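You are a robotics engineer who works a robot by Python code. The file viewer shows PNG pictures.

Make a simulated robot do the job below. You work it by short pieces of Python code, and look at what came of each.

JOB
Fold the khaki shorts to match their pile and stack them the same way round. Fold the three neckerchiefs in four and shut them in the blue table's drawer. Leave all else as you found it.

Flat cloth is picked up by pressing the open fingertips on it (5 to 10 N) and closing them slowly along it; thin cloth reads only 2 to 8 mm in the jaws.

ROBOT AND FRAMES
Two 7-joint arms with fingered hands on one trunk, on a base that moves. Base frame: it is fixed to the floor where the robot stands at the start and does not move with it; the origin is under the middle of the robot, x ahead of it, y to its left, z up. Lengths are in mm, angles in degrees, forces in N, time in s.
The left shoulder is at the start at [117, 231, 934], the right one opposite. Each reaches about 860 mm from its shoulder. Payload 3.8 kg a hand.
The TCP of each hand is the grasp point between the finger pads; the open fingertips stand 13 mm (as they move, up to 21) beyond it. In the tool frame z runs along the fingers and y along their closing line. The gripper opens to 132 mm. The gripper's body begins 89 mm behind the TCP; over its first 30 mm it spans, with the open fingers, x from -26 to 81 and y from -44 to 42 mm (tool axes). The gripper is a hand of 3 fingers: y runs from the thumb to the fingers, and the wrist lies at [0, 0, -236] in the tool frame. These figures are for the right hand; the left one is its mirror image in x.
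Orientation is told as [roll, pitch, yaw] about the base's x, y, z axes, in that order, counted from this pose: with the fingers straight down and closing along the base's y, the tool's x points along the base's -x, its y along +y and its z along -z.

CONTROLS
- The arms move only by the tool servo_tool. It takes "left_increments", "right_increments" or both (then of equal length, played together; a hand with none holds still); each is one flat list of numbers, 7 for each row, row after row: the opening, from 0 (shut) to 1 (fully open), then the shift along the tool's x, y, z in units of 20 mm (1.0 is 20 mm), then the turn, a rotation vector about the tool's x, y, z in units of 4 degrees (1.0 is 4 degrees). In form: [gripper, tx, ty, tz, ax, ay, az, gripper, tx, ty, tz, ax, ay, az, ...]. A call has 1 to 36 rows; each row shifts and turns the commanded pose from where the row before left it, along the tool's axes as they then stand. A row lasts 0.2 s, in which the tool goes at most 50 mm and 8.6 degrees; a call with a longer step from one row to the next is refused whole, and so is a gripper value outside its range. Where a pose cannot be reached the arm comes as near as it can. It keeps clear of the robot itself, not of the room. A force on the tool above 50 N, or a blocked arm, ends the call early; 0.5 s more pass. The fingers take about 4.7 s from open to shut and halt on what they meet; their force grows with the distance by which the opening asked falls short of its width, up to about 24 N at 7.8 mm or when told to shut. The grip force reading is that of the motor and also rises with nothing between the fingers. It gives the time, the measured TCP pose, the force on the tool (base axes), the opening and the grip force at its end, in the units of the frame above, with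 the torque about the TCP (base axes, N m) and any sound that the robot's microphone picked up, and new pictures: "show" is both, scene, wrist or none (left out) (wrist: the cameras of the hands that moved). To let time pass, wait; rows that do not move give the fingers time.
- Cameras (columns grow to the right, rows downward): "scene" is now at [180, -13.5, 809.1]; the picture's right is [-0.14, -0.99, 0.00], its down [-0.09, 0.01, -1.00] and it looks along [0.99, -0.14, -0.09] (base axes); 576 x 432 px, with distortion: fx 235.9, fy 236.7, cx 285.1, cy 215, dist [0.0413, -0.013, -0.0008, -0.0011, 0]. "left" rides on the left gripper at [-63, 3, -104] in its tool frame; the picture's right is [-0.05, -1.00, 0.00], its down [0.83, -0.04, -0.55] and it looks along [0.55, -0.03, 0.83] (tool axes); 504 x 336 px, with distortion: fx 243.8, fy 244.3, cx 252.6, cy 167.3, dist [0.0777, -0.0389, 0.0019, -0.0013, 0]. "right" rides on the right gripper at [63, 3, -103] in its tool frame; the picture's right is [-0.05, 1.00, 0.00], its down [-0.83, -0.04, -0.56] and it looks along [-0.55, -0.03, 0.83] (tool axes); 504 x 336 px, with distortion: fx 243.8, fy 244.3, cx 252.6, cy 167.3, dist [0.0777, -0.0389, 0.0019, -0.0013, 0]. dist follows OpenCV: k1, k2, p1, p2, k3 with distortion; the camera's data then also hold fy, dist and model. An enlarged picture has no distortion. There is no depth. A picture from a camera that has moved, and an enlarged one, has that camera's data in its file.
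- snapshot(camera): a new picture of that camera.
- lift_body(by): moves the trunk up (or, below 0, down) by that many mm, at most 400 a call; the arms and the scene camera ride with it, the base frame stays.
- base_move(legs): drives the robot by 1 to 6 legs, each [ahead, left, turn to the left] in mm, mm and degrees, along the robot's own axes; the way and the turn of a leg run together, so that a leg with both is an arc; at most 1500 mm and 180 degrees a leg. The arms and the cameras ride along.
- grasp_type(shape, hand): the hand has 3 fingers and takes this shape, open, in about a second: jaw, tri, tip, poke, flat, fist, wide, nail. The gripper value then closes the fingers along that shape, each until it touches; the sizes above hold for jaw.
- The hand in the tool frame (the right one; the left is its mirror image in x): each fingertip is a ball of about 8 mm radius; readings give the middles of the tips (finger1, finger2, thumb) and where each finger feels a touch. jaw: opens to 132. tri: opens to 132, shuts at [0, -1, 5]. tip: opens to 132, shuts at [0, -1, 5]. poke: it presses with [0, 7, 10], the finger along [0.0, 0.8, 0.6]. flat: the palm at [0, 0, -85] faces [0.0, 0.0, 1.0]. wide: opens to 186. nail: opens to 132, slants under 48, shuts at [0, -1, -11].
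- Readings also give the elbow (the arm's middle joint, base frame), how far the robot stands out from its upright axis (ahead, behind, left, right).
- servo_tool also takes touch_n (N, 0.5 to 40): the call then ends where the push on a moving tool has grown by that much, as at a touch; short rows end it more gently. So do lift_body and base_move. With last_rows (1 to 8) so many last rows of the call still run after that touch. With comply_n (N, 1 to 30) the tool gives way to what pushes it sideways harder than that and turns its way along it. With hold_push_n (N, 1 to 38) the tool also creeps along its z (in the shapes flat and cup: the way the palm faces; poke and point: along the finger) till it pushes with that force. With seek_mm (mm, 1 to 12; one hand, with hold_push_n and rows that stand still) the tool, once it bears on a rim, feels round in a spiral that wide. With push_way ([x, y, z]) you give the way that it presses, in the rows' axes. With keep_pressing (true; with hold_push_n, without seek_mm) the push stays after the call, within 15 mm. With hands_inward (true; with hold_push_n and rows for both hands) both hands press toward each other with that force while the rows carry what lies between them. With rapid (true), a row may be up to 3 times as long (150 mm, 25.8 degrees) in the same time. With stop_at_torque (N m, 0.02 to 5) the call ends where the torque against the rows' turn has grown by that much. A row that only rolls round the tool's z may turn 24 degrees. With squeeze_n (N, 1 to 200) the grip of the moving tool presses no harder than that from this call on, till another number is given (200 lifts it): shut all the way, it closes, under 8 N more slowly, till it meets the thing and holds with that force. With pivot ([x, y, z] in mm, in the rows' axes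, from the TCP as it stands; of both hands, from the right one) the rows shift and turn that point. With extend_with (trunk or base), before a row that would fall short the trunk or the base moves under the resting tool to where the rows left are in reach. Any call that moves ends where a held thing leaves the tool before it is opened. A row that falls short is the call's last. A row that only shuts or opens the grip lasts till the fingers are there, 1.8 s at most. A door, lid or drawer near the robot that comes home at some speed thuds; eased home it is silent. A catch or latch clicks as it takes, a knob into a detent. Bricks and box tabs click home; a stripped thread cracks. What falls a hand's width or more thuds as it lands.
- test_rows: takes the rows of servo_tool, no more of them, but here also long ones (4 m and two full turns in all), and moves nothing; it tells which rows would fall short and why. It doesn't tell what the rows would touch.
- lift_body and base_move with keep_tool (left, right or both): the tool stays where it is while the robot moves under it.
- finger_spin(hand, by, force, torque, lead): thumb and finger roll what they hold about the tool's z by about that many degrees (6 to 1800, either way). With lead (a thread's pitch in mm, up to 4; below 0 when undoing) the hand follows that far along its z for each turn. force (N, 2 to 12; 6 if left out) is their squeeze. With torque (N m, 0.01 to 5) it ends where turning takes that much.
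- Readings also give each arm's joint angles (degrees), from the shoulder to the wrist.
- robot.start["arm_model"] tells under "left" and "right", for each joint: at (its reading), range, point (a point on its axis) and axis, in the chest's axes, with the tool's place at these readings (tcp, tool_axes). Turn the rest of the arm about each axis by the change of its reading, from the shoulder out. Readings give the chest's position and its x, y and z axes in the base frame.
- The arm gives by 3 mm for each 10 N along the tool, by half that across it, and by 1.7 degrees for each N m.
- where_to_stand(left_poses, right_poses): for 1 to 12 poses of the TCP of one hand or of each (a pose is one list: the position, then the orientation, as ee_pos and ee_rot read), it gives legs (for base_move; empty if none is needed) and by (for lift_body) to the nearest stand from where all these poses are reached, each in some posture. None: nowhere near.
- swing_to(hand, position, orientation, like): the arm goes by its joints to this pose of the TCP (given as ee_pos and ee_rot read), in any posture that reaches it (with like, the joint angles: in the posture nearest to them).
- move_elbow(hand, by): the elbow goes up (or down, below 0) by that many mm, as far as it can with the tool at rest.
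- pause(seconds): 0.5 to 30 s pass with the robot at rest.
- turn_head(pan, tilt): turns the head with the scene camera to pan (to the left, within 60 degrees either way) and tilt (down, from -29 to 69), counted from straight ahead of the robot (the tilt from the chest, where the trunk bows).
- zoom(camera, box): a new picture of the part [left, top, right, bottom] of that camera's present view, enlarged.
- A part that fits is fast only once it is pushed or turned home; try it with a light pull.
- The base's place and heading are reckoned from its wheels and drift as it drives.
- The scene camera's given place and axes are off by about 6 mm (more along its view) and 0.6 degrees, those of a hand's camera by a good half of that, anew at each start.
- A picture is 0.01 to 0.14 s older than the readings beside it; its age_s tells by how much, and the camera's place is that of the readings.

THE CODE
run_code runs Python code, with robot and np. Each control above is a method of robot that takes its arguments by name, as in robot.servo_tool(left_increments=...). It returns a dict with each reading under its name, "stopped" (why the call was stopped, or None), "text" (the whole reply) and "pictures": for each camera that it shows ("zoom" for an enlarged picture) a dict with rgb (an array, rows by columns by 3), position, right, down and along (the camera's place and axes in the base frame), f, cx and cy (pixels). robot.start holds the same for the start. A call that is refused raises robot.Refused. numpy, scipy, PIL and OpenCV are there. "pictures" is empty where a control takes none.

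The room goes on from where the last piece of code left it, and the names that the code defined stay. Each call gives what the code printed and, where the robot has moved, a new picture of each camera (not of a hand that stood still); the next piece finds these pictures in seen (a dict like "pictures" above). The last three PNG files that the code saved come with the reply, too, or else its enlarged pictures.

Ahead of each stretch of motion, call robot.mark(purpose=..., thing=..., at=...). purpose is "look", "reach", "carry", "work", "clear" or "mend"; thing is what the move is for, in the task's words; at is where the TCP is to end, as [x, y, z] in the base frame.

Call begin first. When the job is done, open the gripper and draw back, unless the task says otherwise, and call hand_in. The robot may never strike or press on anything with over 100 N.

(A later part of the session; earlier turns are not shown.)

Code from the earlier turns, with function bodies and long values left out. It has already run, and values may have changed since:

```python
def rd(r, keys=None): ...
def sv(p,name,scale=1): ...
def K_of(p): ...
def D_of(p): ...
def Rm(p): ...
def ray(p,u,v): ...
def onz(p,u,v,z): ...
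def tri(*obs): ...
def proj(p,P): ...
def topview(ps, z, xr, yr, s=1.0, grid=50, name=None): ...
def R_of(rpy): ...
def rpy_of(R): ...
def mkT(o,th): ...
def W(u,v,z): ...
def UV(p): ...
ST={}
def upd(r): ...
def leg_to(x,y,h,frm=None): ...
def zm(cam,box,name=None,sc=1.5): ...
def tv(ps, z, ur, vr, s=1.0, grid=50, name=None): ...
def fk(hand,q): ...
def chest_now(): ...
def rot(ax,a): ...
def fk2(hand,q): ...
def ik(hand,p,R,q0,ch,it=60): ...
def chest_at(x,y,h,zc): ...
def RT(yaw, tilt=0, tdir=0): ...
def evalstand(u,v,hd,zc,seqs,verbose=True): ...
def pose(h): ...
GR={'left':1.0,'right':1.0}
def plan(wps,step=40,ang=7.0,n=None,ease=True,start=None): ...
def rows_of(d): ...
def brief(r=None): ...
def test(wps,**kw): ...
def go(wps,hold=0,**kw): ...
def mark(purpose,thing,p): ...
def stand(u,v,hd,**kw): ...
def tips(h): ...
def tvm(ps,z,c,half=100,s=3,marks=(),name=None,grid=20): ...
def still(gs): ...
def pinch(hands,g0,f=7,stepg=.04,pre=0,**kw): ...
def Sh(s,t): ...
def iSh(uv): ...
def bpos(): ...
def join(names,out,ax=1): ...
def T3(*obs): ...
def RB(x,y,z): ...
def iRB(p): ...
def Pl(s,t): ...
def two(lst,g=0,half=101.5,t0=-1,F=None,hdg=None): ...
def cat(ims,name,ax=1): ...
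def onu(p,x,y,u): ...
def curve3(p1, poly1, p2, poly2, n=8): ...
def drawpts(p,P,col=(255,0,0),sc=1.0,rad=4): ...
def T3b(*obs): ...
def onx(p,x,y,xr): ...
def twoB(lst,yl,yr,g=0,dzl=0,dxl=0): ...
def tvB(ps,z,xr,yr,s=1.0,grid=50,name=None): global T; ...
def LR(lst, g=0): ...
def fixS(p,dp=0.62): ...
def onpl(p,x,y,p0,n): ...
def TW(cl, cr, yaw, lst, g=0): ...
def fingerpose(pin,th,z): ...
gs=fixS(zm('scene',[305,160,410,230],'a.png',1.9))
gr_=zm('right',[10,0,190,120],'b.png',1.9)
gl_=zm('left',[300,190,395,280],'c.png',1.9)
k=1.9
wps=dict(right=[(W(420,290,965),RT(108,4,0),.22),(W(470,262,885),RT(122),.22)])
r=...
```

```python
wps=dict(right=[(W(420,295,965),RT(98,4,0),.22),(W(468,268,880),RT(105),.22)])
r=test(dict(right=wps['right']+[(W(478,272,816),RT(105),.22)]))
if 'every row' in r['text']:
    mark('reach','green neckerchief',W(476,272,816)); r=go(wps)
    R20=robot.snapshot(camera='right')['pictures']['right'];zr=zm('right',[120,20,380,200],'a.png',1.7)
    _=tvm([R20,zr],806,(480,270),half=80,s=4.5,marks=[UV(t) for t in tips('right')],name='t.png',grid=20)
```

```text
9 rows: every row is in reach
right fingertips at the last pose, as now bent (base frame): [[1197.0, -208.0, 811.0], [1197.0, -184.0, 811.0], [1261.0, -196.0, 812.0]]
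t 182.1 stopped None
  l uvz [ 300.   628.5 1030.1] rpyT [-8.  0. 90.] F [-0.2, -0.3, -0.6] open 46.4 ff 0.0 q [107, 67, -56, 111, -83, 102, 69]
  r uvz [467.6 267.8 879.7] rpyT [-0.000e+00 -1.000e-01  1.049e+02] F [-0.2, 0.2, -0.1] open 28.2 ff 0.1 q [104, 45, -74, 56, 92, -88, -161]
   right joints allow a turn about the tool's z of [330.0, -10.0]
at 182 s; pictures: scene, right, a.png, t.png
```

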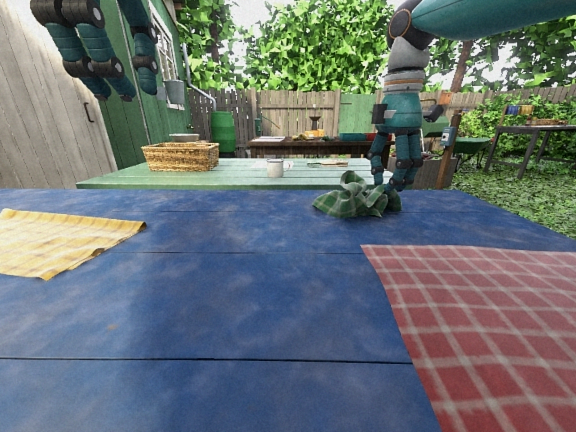

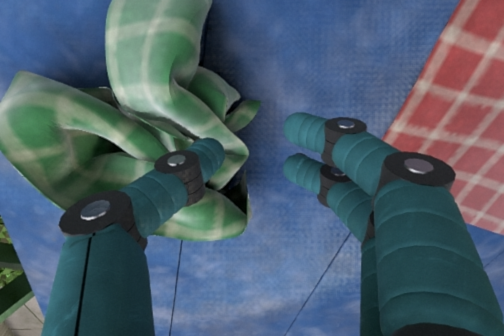

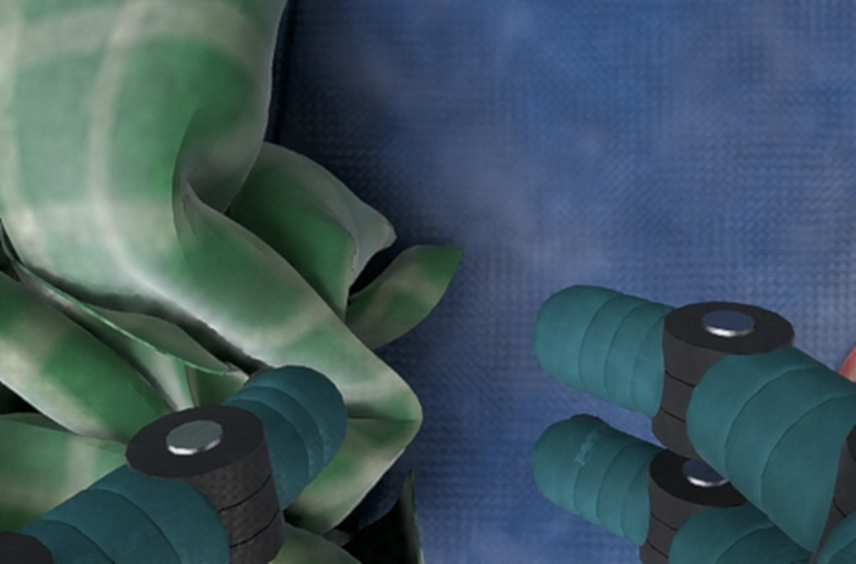

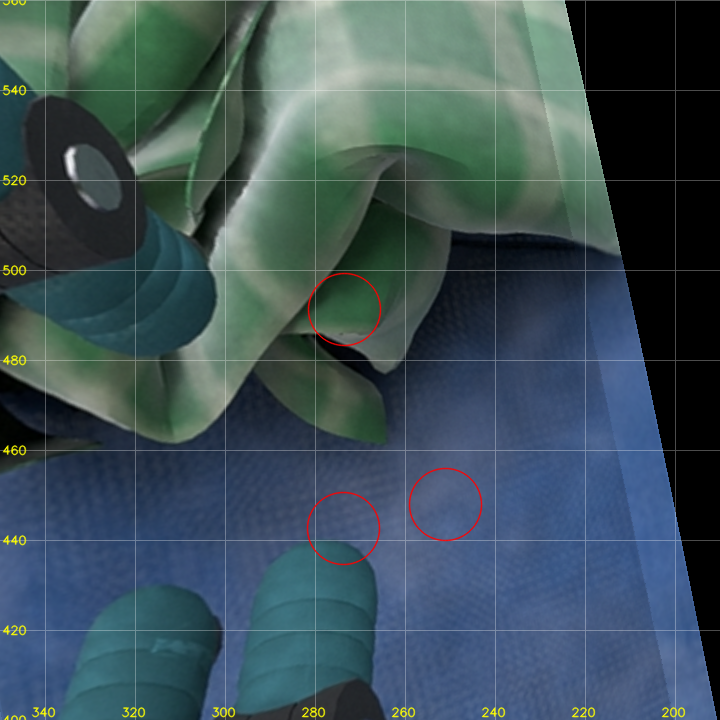

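```python
Rq=RT(105,4,195);th=np.array([471.5,275.])
def from_thumb(th,z,R,a): return W(*th,z)+R[:,1]*a-R[:,2]*4
p=from_thumb(th,816,Rq,22.5);print(UV(p))
mark('work','green neckerchief',p)
r=go(dict(right=[(from_thumb(th-[9,4],845,Rq,22.5),Rq,.22),(from_thumb(th-[2,1],826,Rq,22.5),Rq,.22),(p,Rq,.22)]),step=15)
r=upd(robot.servo_tool(right_increments=still([.22]*5),hold_push_n=4));brief(r);print([UV(t) for t in tips('right')])
cat([zm('scene',[340,165,420,230]),zm('right',[130,40,350,200])],'a.png')
```

```text
[450.1 269.3 821.6]
t 183.8 stopped None
  l uvz [ 300.1  628.6 1030. ] rpyT [-8.  0. 90.] F [-0.3, -0.3, -0.4] open 46.4 ff 0.0 q [107, 67, -56, 111, -83, 102, 69]
  r uvz [450.7 268.6 822. ] rpyT [4.200e+00 1.000e-01 1.051e+02] F [-0.2, 0.0, -0.1] open 28.2 ff 0.0 q [99, 42, -75, 54, 90, -87, -162]
   right joints allow a turn about the tool's z of [330.0, -10.0]
t 185.3 stopped None
  l uvz [ 300.   628.7 1029.9] rpyT [-8.  0. 90.] F [-0.3, -0.3, -0.4] open 46.4 ff 0.0 q [107, 67, -56, 111, -83, 102, 69]
  r uvz [450.2 269.4 816.6] rpyT [3.900e+00 1.000e-01 1.052e+02] F [0.2, -0.4, 3.7] open 28.2 ff 0.2 q [99, 42, -75, 55, 90, -86, -162]
   left_mean force [-0.39, -0.28, -0.38]
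   right_mean force [-0.29, -0.13, 1.26]
   right joints allow a turn about the tool's z of [330.0, -10.0]
[array([430.2, 252.4, 811.8]), array([424.9, 275.1, 812.9]), array([471.3, 275.4, 811.2])]
at 185 s; pictures: scene, right, a.png
```

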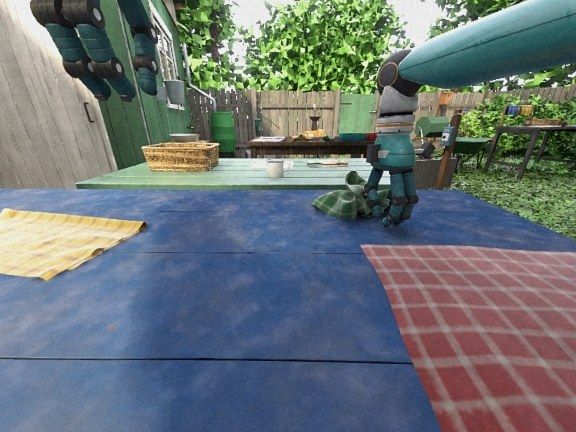

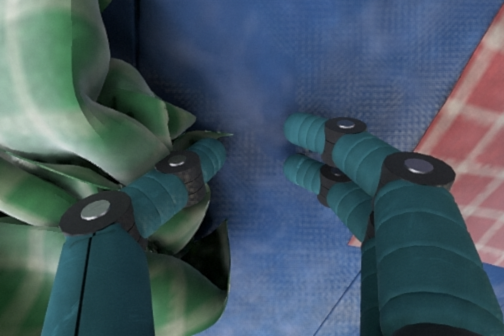

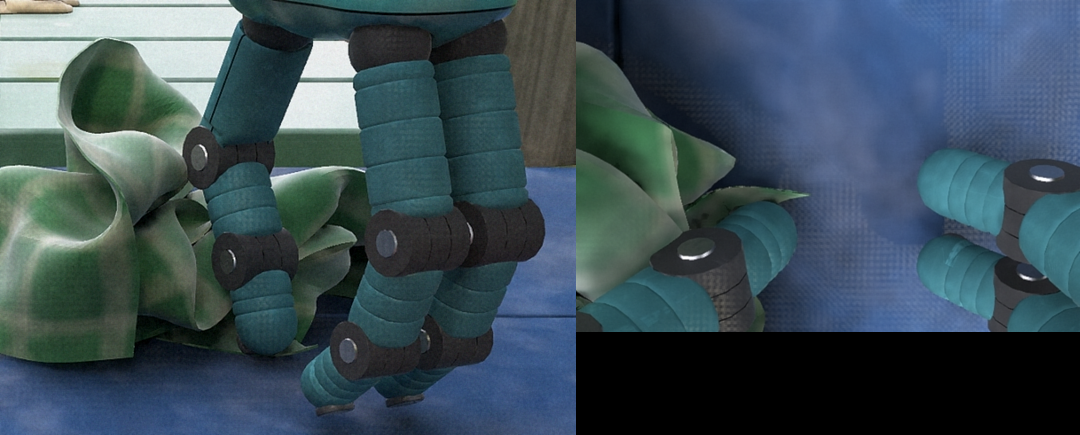

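```python
p,R=pose('right');u=UV(p)
r=go(dict(right=[(W(u[0]-42,u[1]-36,p[2]),R,.22)]),step=8,hold_push_n=4)
cat([zm('scene',[310,165,440,245]),zm('right',[60,30,350,250])],'a.png')
```

```text
t 187.4 stopped None
  l uvz [ 300.   628.8 1029.9] rpyT [-8.  0. 90.] F [-0.6, -0.3, -0.5] open 46.4 ff 0.0 q [107, 67, -56, 111, -83, 102, 69]
  r uvz [408.3 233.9 816.7] rpyT [  3.8   0.2 105.2] F [0.8, 0.2, 2.6] open 30.6 ff 0.1 q [95, 53, -74, 73, 89, -86, -155]
   right joints allow a turn about the tool's z of [320.0, -10.0]
at 187 s; pictures: scene, right, a.png
```

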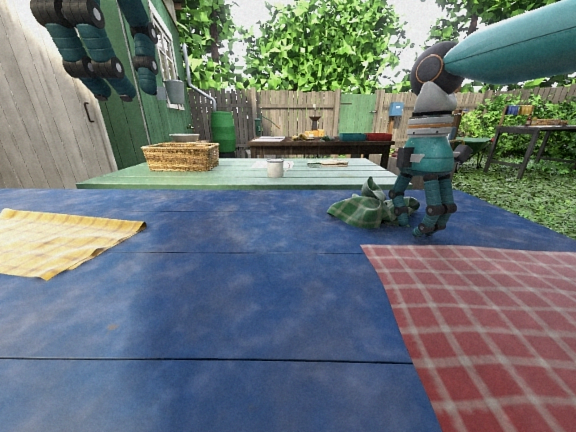

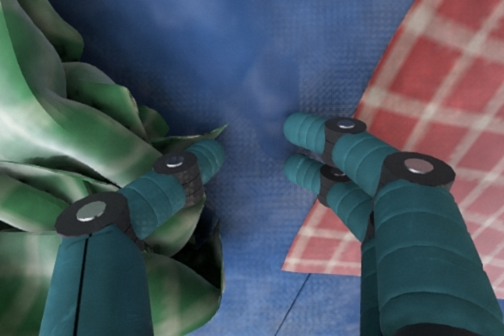

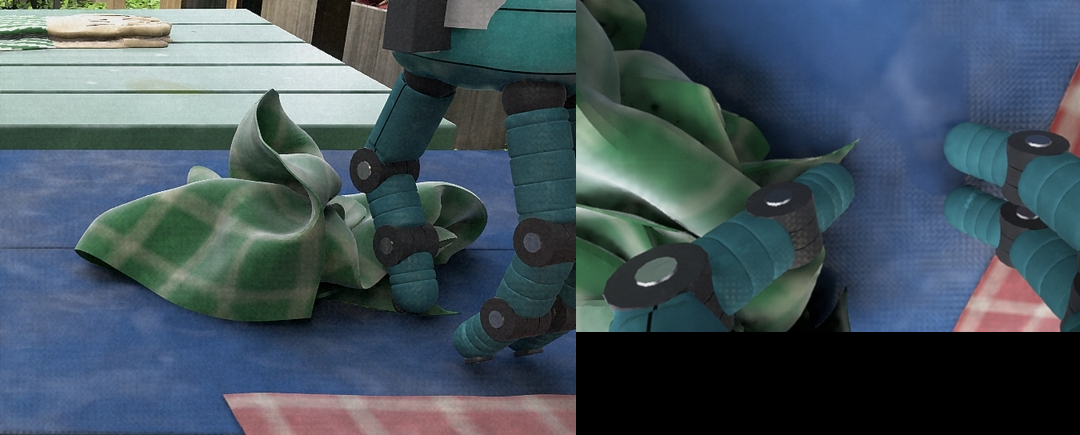

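```python
gs=fixS(zm('scene',[315,165,435,245],'a.png',1.7));gl_=zm('left',[265,195,375,290],'b.png',1.7)
_=tvm([gl_],820,(470,290),half=120,s=3,name='t.png',grid=20)
```

```text
at 187 s; pictures: a.png, b.png, t.png
```

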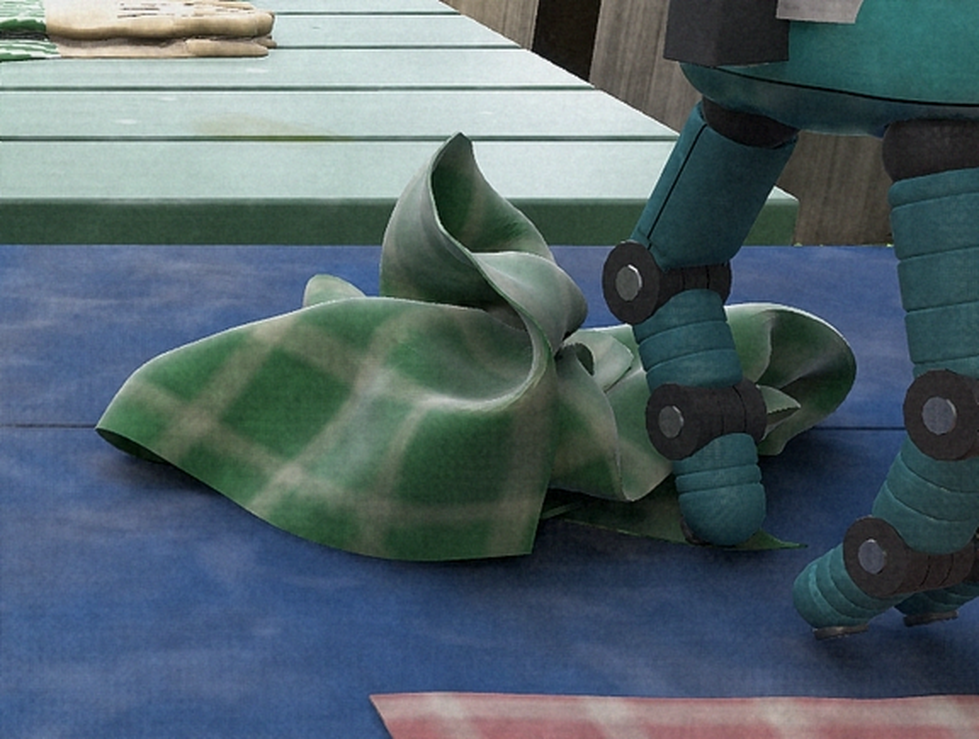

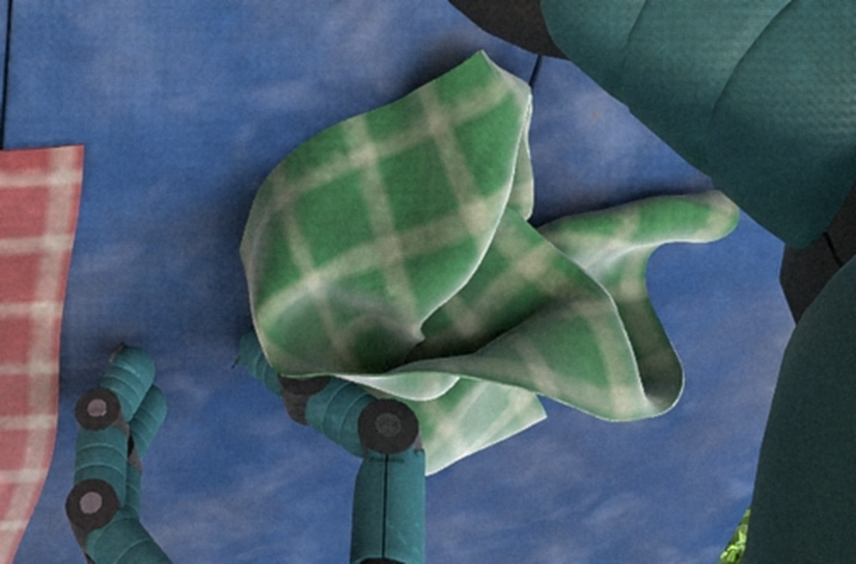

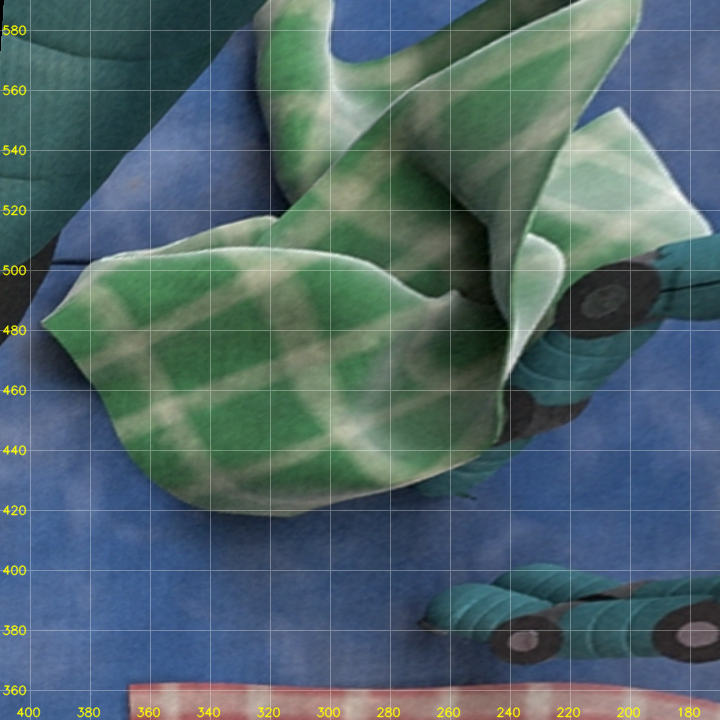

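```python
Rl=RT(80,28,-25)
wps=dict(left=[(W(410,430,930),RT(84,20,-20),.1),(W(462,356,865),Rl,.1),(W(472,351,820),Rl,.1)])
r=test(dict(left=wps['left']+[(W(500,412,816),Rl,.1)]),step=30)
if 'every row' in r['text']:
    mark('work','green neckerchief',W(500,412,816)); r=go(wps,step=30)
    r=upd(robot.servo_tool(left_increments=still([.1]*4),right_increments=still([.22]*4),hold_push_n=4));brief(r)
    cat([zm('scene',[290,150,440,245]),zm('left',[100,30,400,250])],'a.png')
```

```text
17 rows: every row is in reach
left fingertips at the last pose, as now bent (base frame): [[1267.0, -46.0, 795.0], [1257.0, -68.0, 797.0], [1315.0, -79.0, 827.0]]
t 190.7 stopped None
  l uvz [472.2 350.7 821.5] rpyT [-27.1   7.   78.4] F [-1.0, -0.2, 2.3] open 13.8 ff 0.1 q [101, 17, -72, 58, -119, 63, 58]
  r uvz [407.7 233.7 817.6] rpyT [  3.9   0.2 105.2] F [0.3, 0.4, 2.9] open 28.6 ff 0.1 q [95, 53, -74, 73, 90, -86, -156]
   left joints allow a turn about the tool's z of [230.0, -130.0]
t 192.2 stopped None
  l uvz [472.2 350.7 821.3] rpyT [-27.2   6.9  78.4] F [-0.4, 0.1, 5.2] open 13.6 ff 0.1 q [101, 17, -72, 58, -119, 63, 58]
  r uvz [407.7 233.8 817.8] rpyT [3.700e+00 1.000e-01 1.052e+02] F [0.8, 0.1, 5.2] open 27.7 ff 0.0 q [95, 54, -74, 73, 90, -86, -156]
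   left_mean force [-0.4, -0.26, 3.67]
   right_mean force [0.48, 0.34, 4.09]
   left joints allow a turn about the tool's z of [230.0, -130.0]
   right joints allow a turn about the tool's z of [320.0, -10.0]
at 192 s; pictures: scene, right, left, a.png
```

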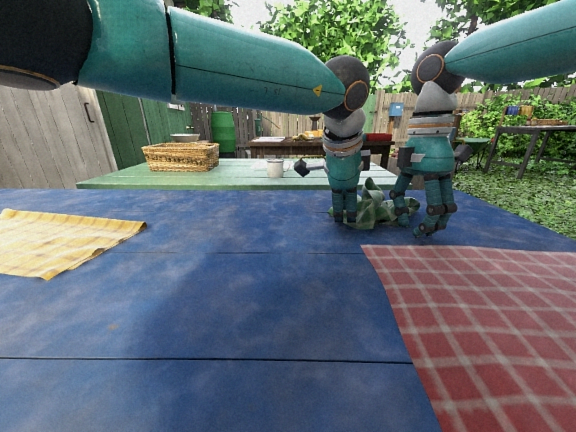

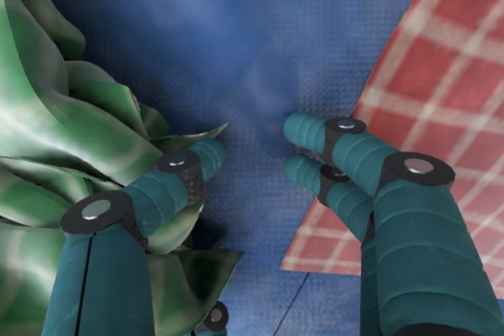

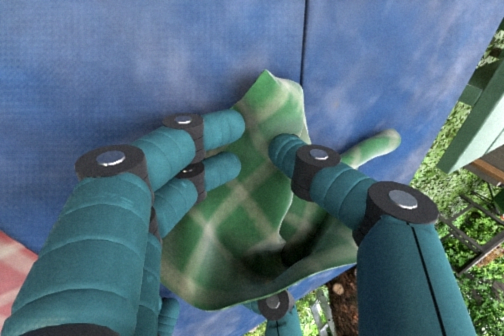

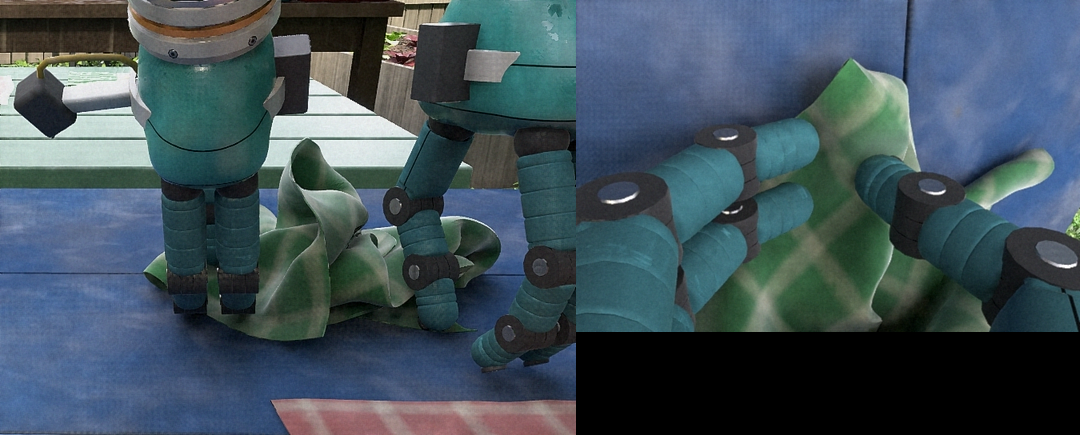

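```python
p,R=pose('left');pr_,Rr_=pose('right')
r=go(dict(left=[(W(505,430,p[2]),R,.1)],right=[(pr_,Rr_,.22)]),step=10,hold_push_n=4)
cat([zm('scene',[260,150,440,250]),zm('right',[40,30,350,300])],'a.png')
```

```text
t 194.7 stopped None
  l uvz [506.3 429.2 818.1] rpyT [-27.1   7.   78.4] F [-1.1, -0.6, 2.9] open 8.6 ff 0.7 q [98, 26, -71, 61, -116, 61, 50]
  r uvz [407.8 233.6 817.2] rpyT [  3.9   0.2 105.2] F [-0.8, 0.1, 3.3] open 29.3 ff 0.0 q [95, 53, -74, 73, 89, -86, -155]
   left joints allow a turn about the tool's z of [220.0, -150.0]
   right joints allow a turn about the tool's z of [320.0, -10.0]
at 195 s; pictures: scene, left, a.png
```

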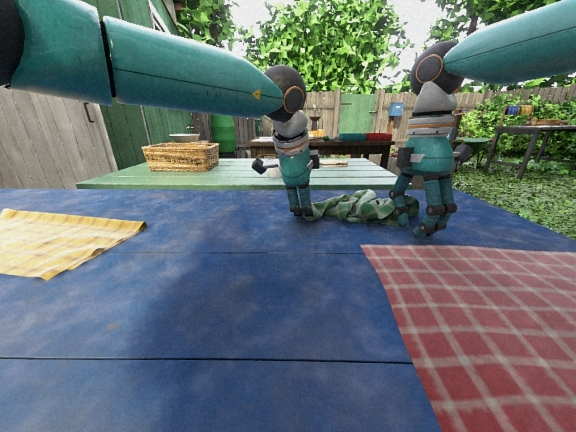

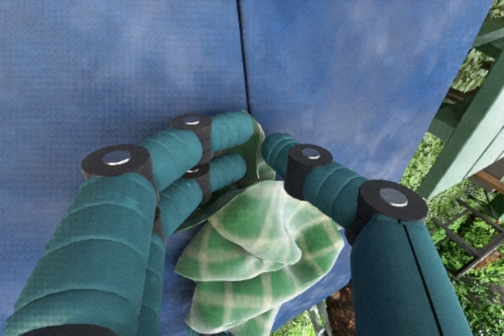

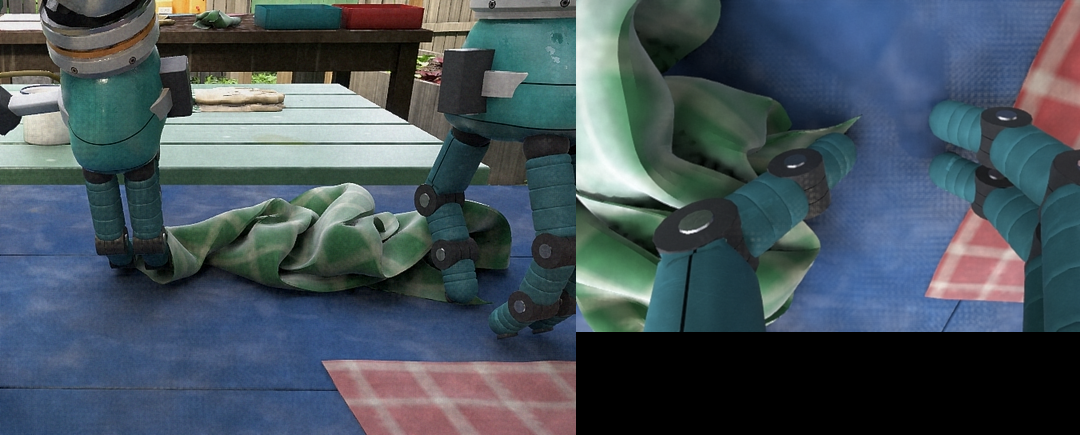

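```python
p,R=pose('left');pr_,Rr_=pose('right')
wps=dict(left=[(p+[0,0,25],R,.2),(W(470,470,905),RT(84,20,-15),.3),(W(400,540,990),RT(90,10,0),.36)],right=[(pr_+[0,0,12],Rr_,.22),(W(412,238,845),RT(105,1,195),.22),(W(416,242,856),RT(105),.22)])
mark('reach','green neckerchief',W(425,245,816)); r=go(wps,step=35)
R21=robot.snapshot(camera='right')['pictures']['right'];zr=zm('right',[60,20,360,260],'a.png',1.6)
_=tvm([R21,zr],806,(440,255),half=80,s=4.5,marks=[UV(t) for t in tips('right')],name='t.png',grid=20)
gs=fixS(zm('scene',[290,165,440,245],'b.png',1.8))
```

```text
t 197.1 stopped None
  l uvz [400.8 540.5 988.1] rpyT [-10.1   0.1  89.9] F [-0.5, -0.2, -0.3] open 47.4 ff 0.1 q [109, 46, -63, 85, -95, 97, 62]
  r uvz [416.3 241.3 854.9] rpyT [ 1.000e-01 -2.000e-01  1.048e+02] F [-0.2, -0.1, -0.2] open 28.2 ff 0.0 q [97, 56, -71, 76, 89, -86, -153]
   left joints allow a turn about the tool's z of [230.0, -110.0]
   right joints allow a turn about the tool's z of [320.0, -10.0]
at 197 s; pictures: scene, right, left, a.png, t.png, b.png
```

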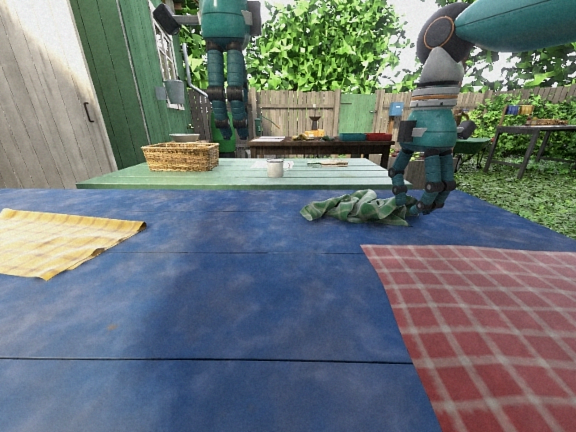

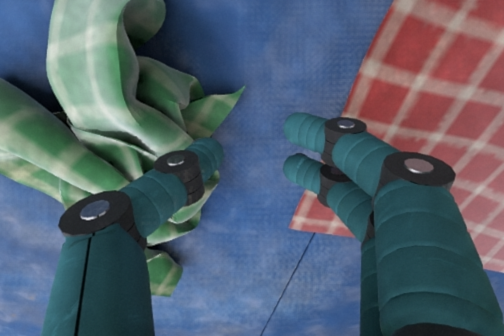

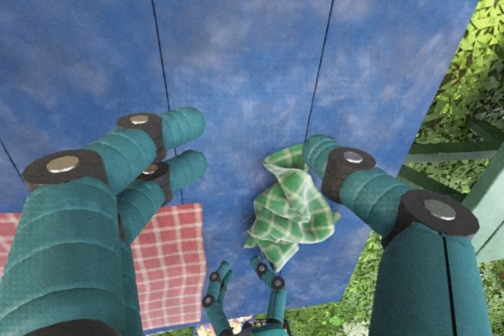

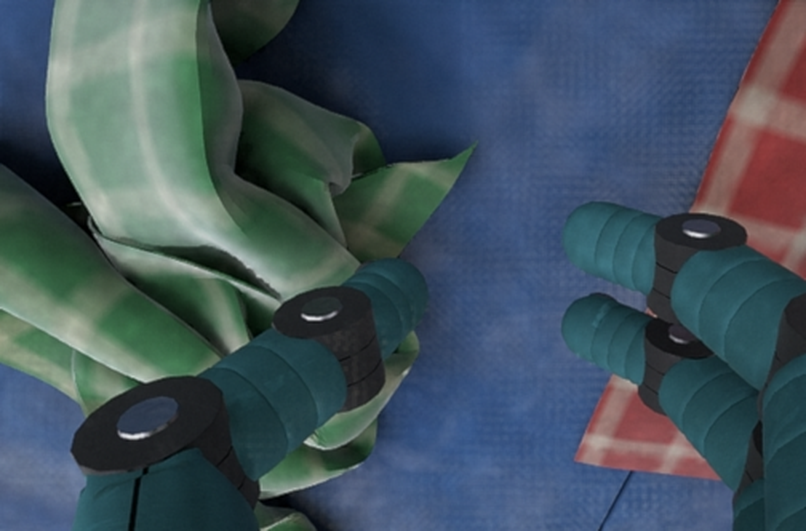

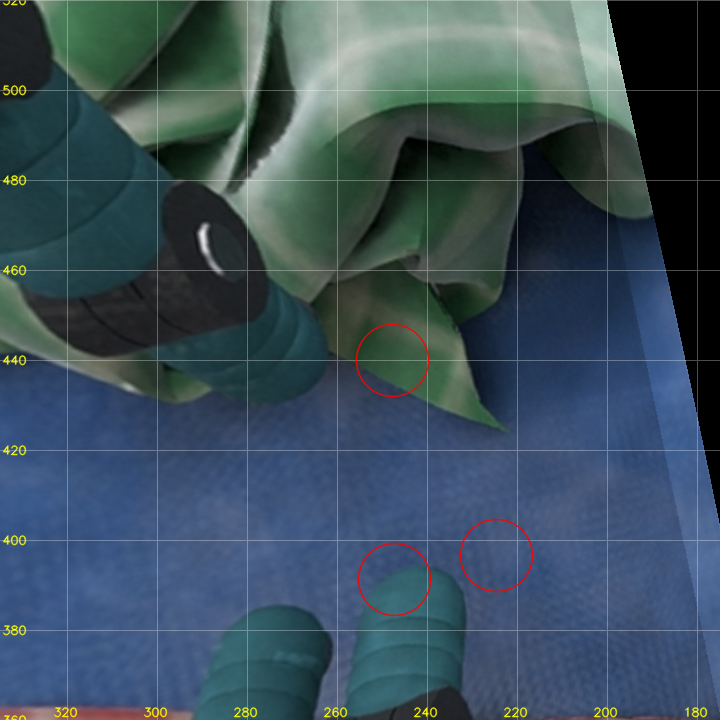

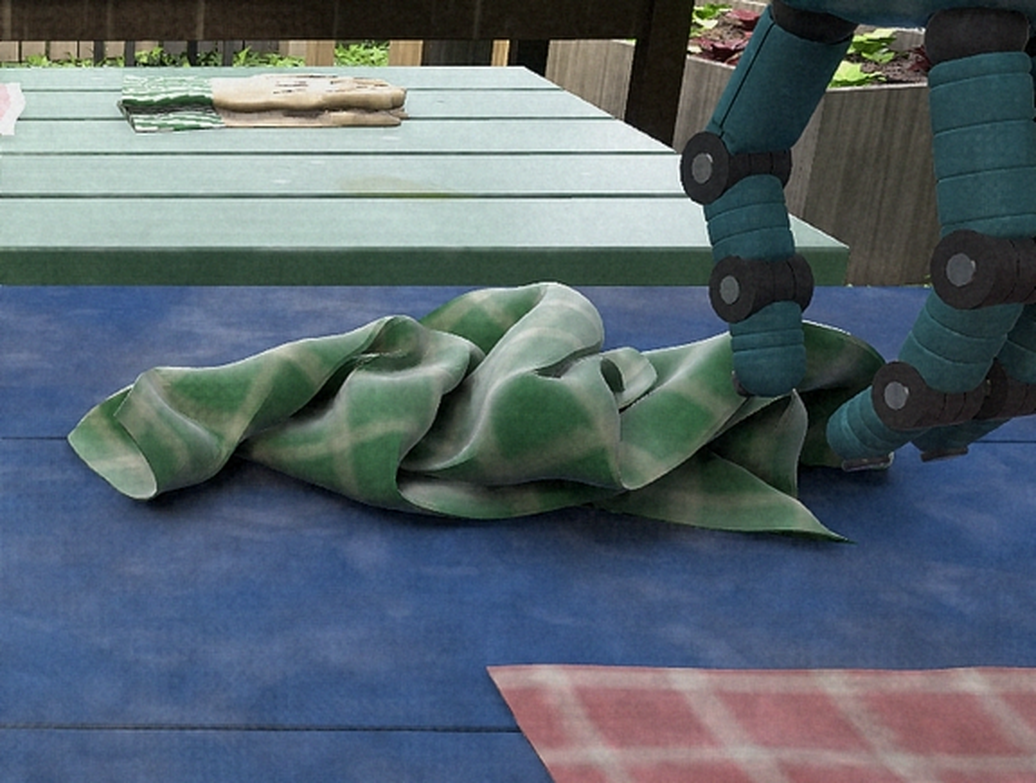

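```python
Rq=RT(114,2,204);th=np.array([455,247.5]);a=21
wps=dict(right=[(from_thumb(th-[12,5],828,Rq,a),Rq,.19),(from_thumb(th-[4,2],818,Rq,a),Rq,.19),(from_thumb(th,814,Rq,a),Rq,.19)])
r=test(wps,step=10)
if 'every row' in r['text']:
    mark('reach','green neckerchief',wps['right'][-1][0]); r=go(wps,step=10)
    r=upd(robot.servo_tool(right_increments=still([.19]*3),hold_push_n=7));brief(r);print([UV(t) for t in tips('right')])
    cat([zm('scene',[360,175,440,240]),zm('right',[130,60,350,220])],'a.png')
```

```text
6 rows: every row is in reach
right fingertips at the last pose, as now bent (base frame): [[1160.0, -233.0, 813.0], [1156.0, -209.0, 814.0], [1204.0, -213.0, 813.0]]
t 198.9 stopped None
  l uvz [400.9 540.3 987.9] rpyT [-10.1   0.1  89.9] F [-0.5, -0.1, -0.4] open 47.4 ff 0.1 q [109, 46, -63, 85, -95, 97, 62]
  r uvz [435.5 238.5 818.4] rpyT [  2.1   0.  114.3] F [-0.3, -0.4, 0.0] open 24.2 ff 0.0 q [96, 50, -72, 65, 88, -85, -168]
   right joints allow a turn about the tool's z of [340.0, 0.0]
t 200.0 stopped None
  l uvz [400.5 540.4 987.6] rpyT [-10.1   0.1  89.9] F [-0.5, -0.1, -0.4] open 47.4 ff 0.1 q [109, 46, -63, 85, -95, 97, 62]
  r uvz [436.4 239.  816.1] rpyT [  1.7   0.  114.2] F [0.8, -1.2, 6.8] open 24.5 ff 0.1 q [95, 50, -72, 65, 88, -85, -168]
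   left_mean force [-0.49, -0.1, -0.35]
   right_mean force [0.16, -0.69, 4.33]
   right joints allow a turn about the tool's z of [340.0, 0.0]
[array([422.6, 219.4, 811.3]), array([412.9, 241.6, 811.3]), array([454.7, 247.8, 812. ])]
at 200 s; pictures: scene, right, a.png
```

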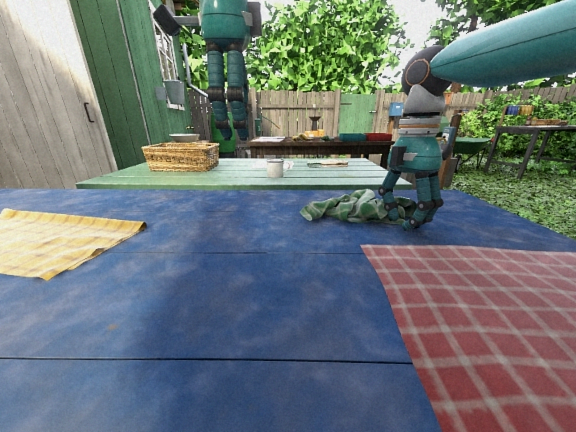

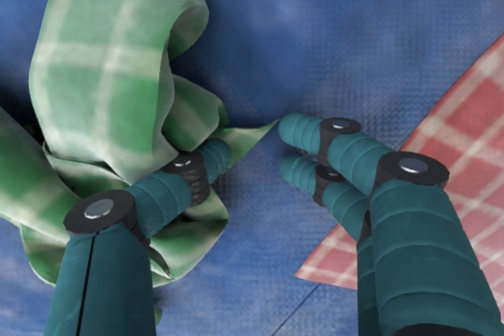

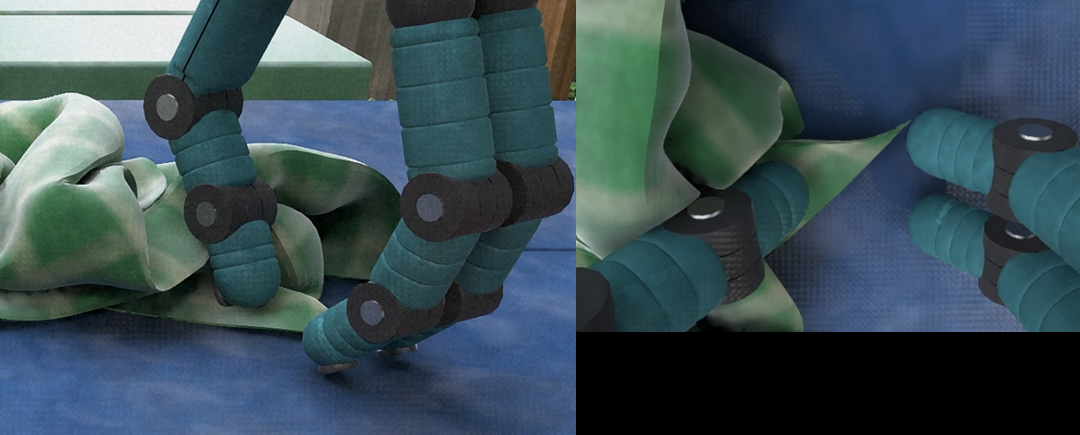

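```python
mark('work','green neckerchief',W(436,239,860))
r=pinch(['right'],.19,f=7,stepg=.038)
cat([zm('scene',[360,175,440,240]),zm('right',[160,70,340,200])],'a.png')
```

```text
t 203.1 stopped stopped in row 7 (right hand): the held thing left the tool; the commanded pose is now the measured one
  l uvz [400.6 540.6 988.3] rpyT [-10.1   0.1  89.9] F [-0.3, 0.3, -0.5] open 47.4 ff 0.1 q [109, 46, -63, 85, -95, 97, 62]
  r uvz [435.6 238.9 814.7] rpyT [  2.    0.  114.2] F [0.3, -0.4, 5.6] open 0.0 ff 2.8 q [95, 49, -72, 65, 87, -85, -168]
   left_mean force [-0.37, -0.04, -0.39]
   right_mean force [-0.51, -0.51, 5.76]
   right joints allow a turn about the tool's z of [340.0, 0.0]
   stopped in row 7 (right hand) the held thing left the tool; the commanded pose is now the measured one
at 203 s; pictures: scene, right, a.png
```

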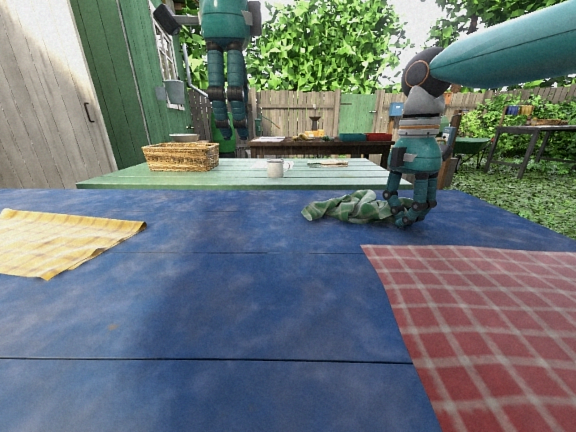

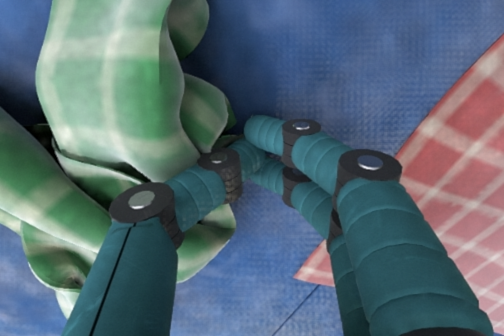

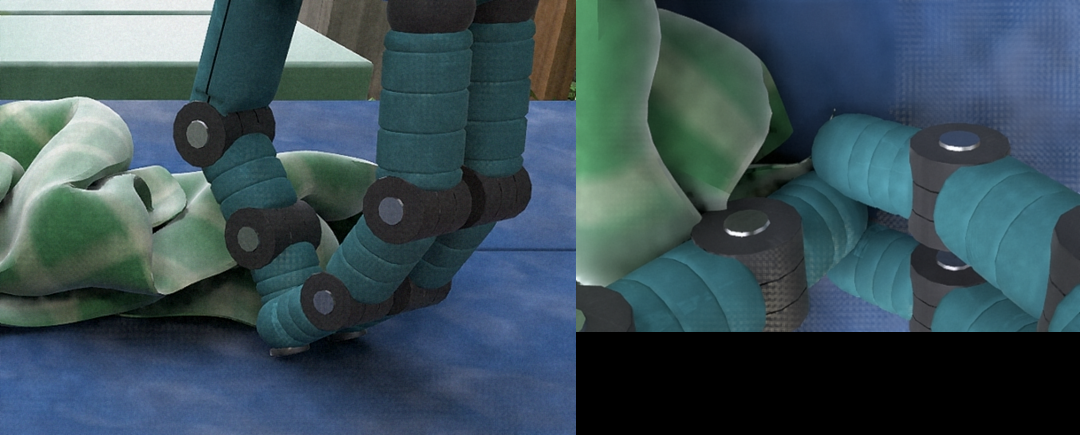

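```python
p,R=pose('right');print([UV(t) for t in tips('right')],ST['right_fingertips'])
Rn=RT(114,3,24);fin=p+R[:,1]*8+R[:,2]*5
d=[(p,R,0)]
for g in [.04,.08,.12,.16,.2,.24,.28,.32,.36]:
    a=8+66*g;d.append((fin-Rn[:,1]*a-Rn[:,2]*5,Rn,g))
mark('mend','green neckerchief',d[-1][0])
r=upd(robot.servo_tool(right_increments=rows_of(d)+still([.36]),hold_push_n=5));GR['right']=.36;brief(r);print([UV(t) for t in tips('right')])
cat([zm('scene',[350,170,440,240]),zm('right',[100,50,350,230])],'a.png')
```

```text
[array([437.4, 227.2, 809.7]), array([426.4, 248.7, 810.2]), array([438.7, 240.1, 811.7])] [[11.4, 3.0, 5.1], [-12.7, 4.3, 4.7], [0.2, -3.4, 2.9]]
t 205.6 stopped None
  l uvz [400.  540.4 988.2] rpyT [-10.1   0.1  89.9] F [-0.4, 0.3, -0.3] open 47.4 ff 0.0 q [109, 46, -63, 85, -95, 97, 62]
  r uvz [456.  247.9 816.6] rpyT [ -2.4  -0.3 114.2] F [-1.8, -0.3, 6.4] open 54.1 ff 0.1 q [95, 48, -71, 63, 86, -82, -169]
   right_touch [[12.4, 40.6, 14.5], [-11.1, 38.9, 13.8], None]
   right joints allow a turn about the tool's z of [340.0, 0.0]
[array([424.8, 221.6, 809.4]), array([415.5, 243.8, 810.2]), array([486.4, 261.8, 814.2])]
at 206 s; pictures: scene, right, a.png
```

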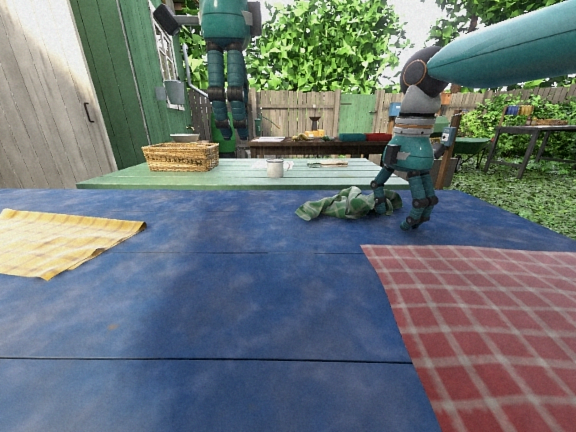

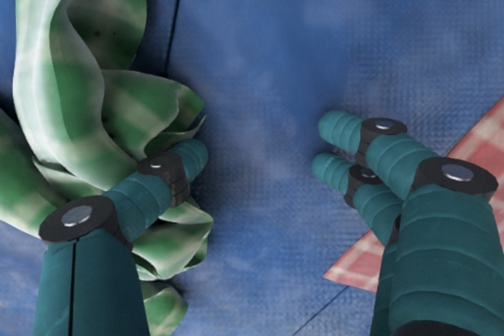

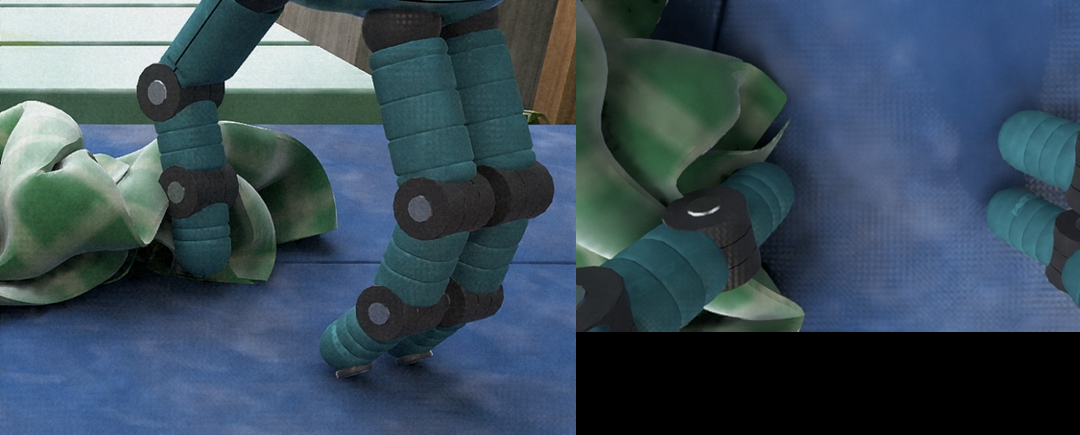

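```python
wps=dict(right=[(W(442,242,835),RT(112),.36),(W(455,265,900),RT(102),.3),(W(480,290,950),RT(95,4,0),.3)])
mark('mend','green neckerchief',wps['right'][-1][0]); r=go(wps,step=30)
gs=fixS(zm('scene',[285,165,415,240],'a.png',1.9));gr_=zm('right',[60,40,330,290],'b.png',1.7);gl_=zm('left',[240,120,380,280],'c.png',1.9)
```

```text
t 207.6 stopped None
  l uvz [400.5 540.4 987.9] rpyT [-10.1   0.1  89.9] F [-0.4, -0.2, -0.3] open 47.4 ff 0.1 q [109, 46, -63, 85, -95, 97, 62]
  r uvz [479.3 289.8 947. ] rpyT [-4.5  0.6 94.6] F [0.0, 0.1, 0.1] open 40.2 ff 0.0 q [108, 44, -69, 57, 87, -93, -148]
   right joints allow a turn about the tool's z of [320.0, -20.0]
at 208 s; pictures: scene, right, a.png, b.png, c.png
```

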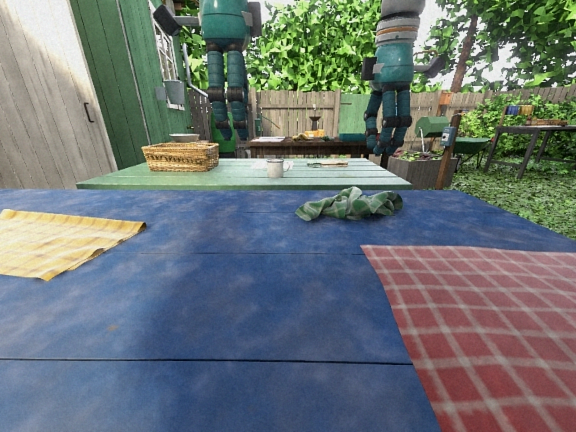

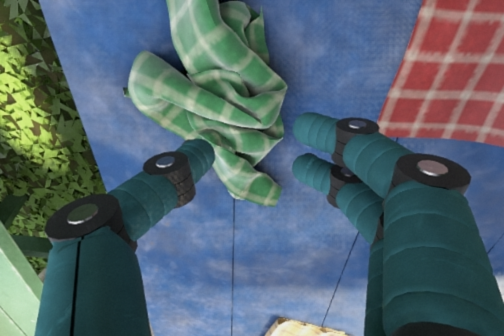

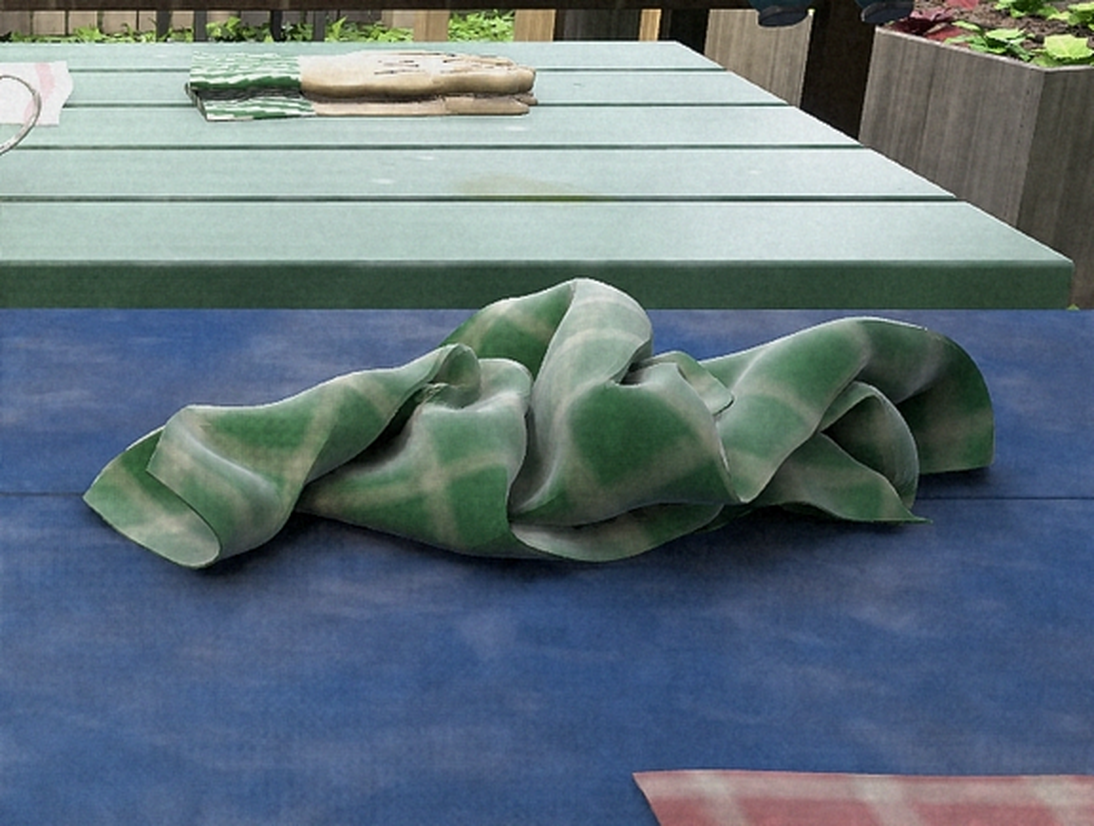

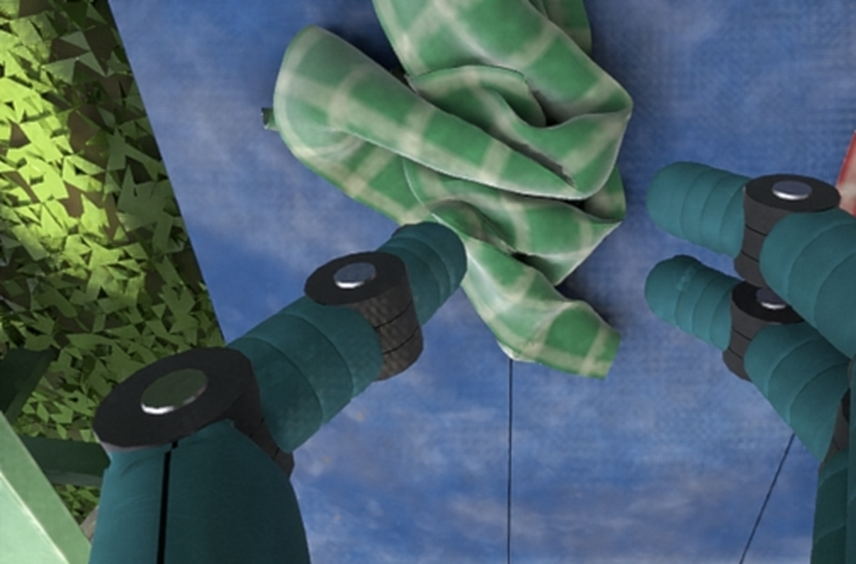

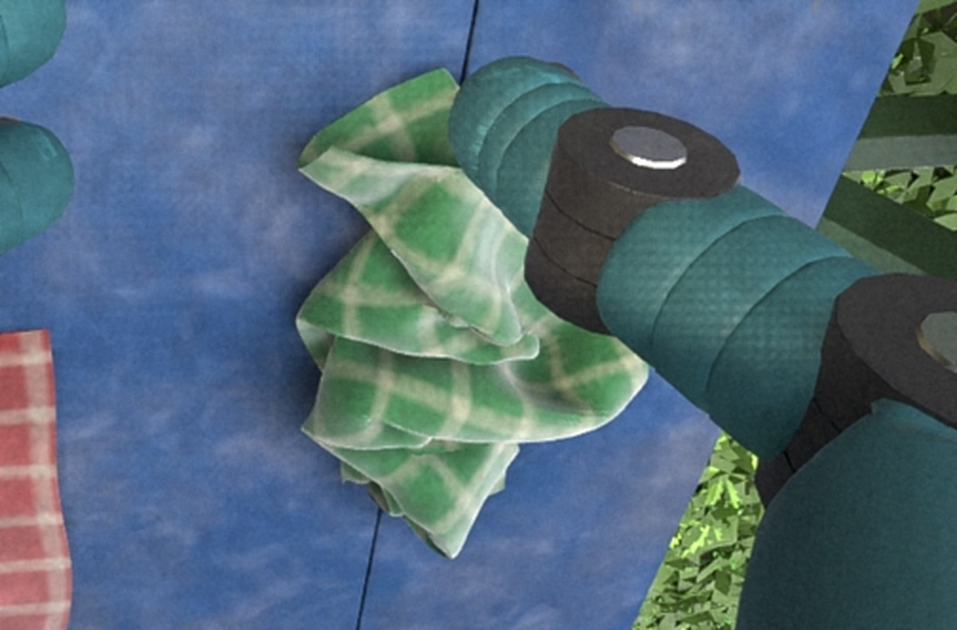

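```python
k=1.9
print('P',T3((gs,148/k,470/k),(gl_,333/k,150/k)),T3((gs,148/k,470/k),(gr_,603/1.7,378/1.7)))
print('bend',T3((gs,218/k,545/k),(gl_,300/k,170/k)),T3((gs,218/k,548/k),(gr_,620/1.7,337/1.7)))
print('ridge',T3((gs,187/k,406/k),(gl_,440/k,168/k)),T3((gs,187/k,406/k),(gr_,530/1.7,360/1.7)))
print('left tip',T3((gs,84/k,497/k),(gl_,445/k,68/k)))
cat([zm('scene',[290,190,330,225]),zm('left',[262,130,322,190]),zm('right',[225,160,295,215])],'a.png')
```

```text
P (array([464.6, 428.5, 823.8]), [5.5, 5.5]) (array([458.1, 425.8, 830.7]), [1.7, 1.7])
bend (array([457.9, 411.4, 807.8]), [4.8, 4.8]) (array([450.2, 410.2, 814.6]), [2.1, 2.1])
ridge (array([504. , 417.4, 825.3]), [7.5, 7.5]) (array([495.7, 413.7, 834.2]), [2.0, 2.0])
left tip (array([510.8, 442.8, 798.7]), [7.2, 7.2])
at 208 s; pictures: a.png
```

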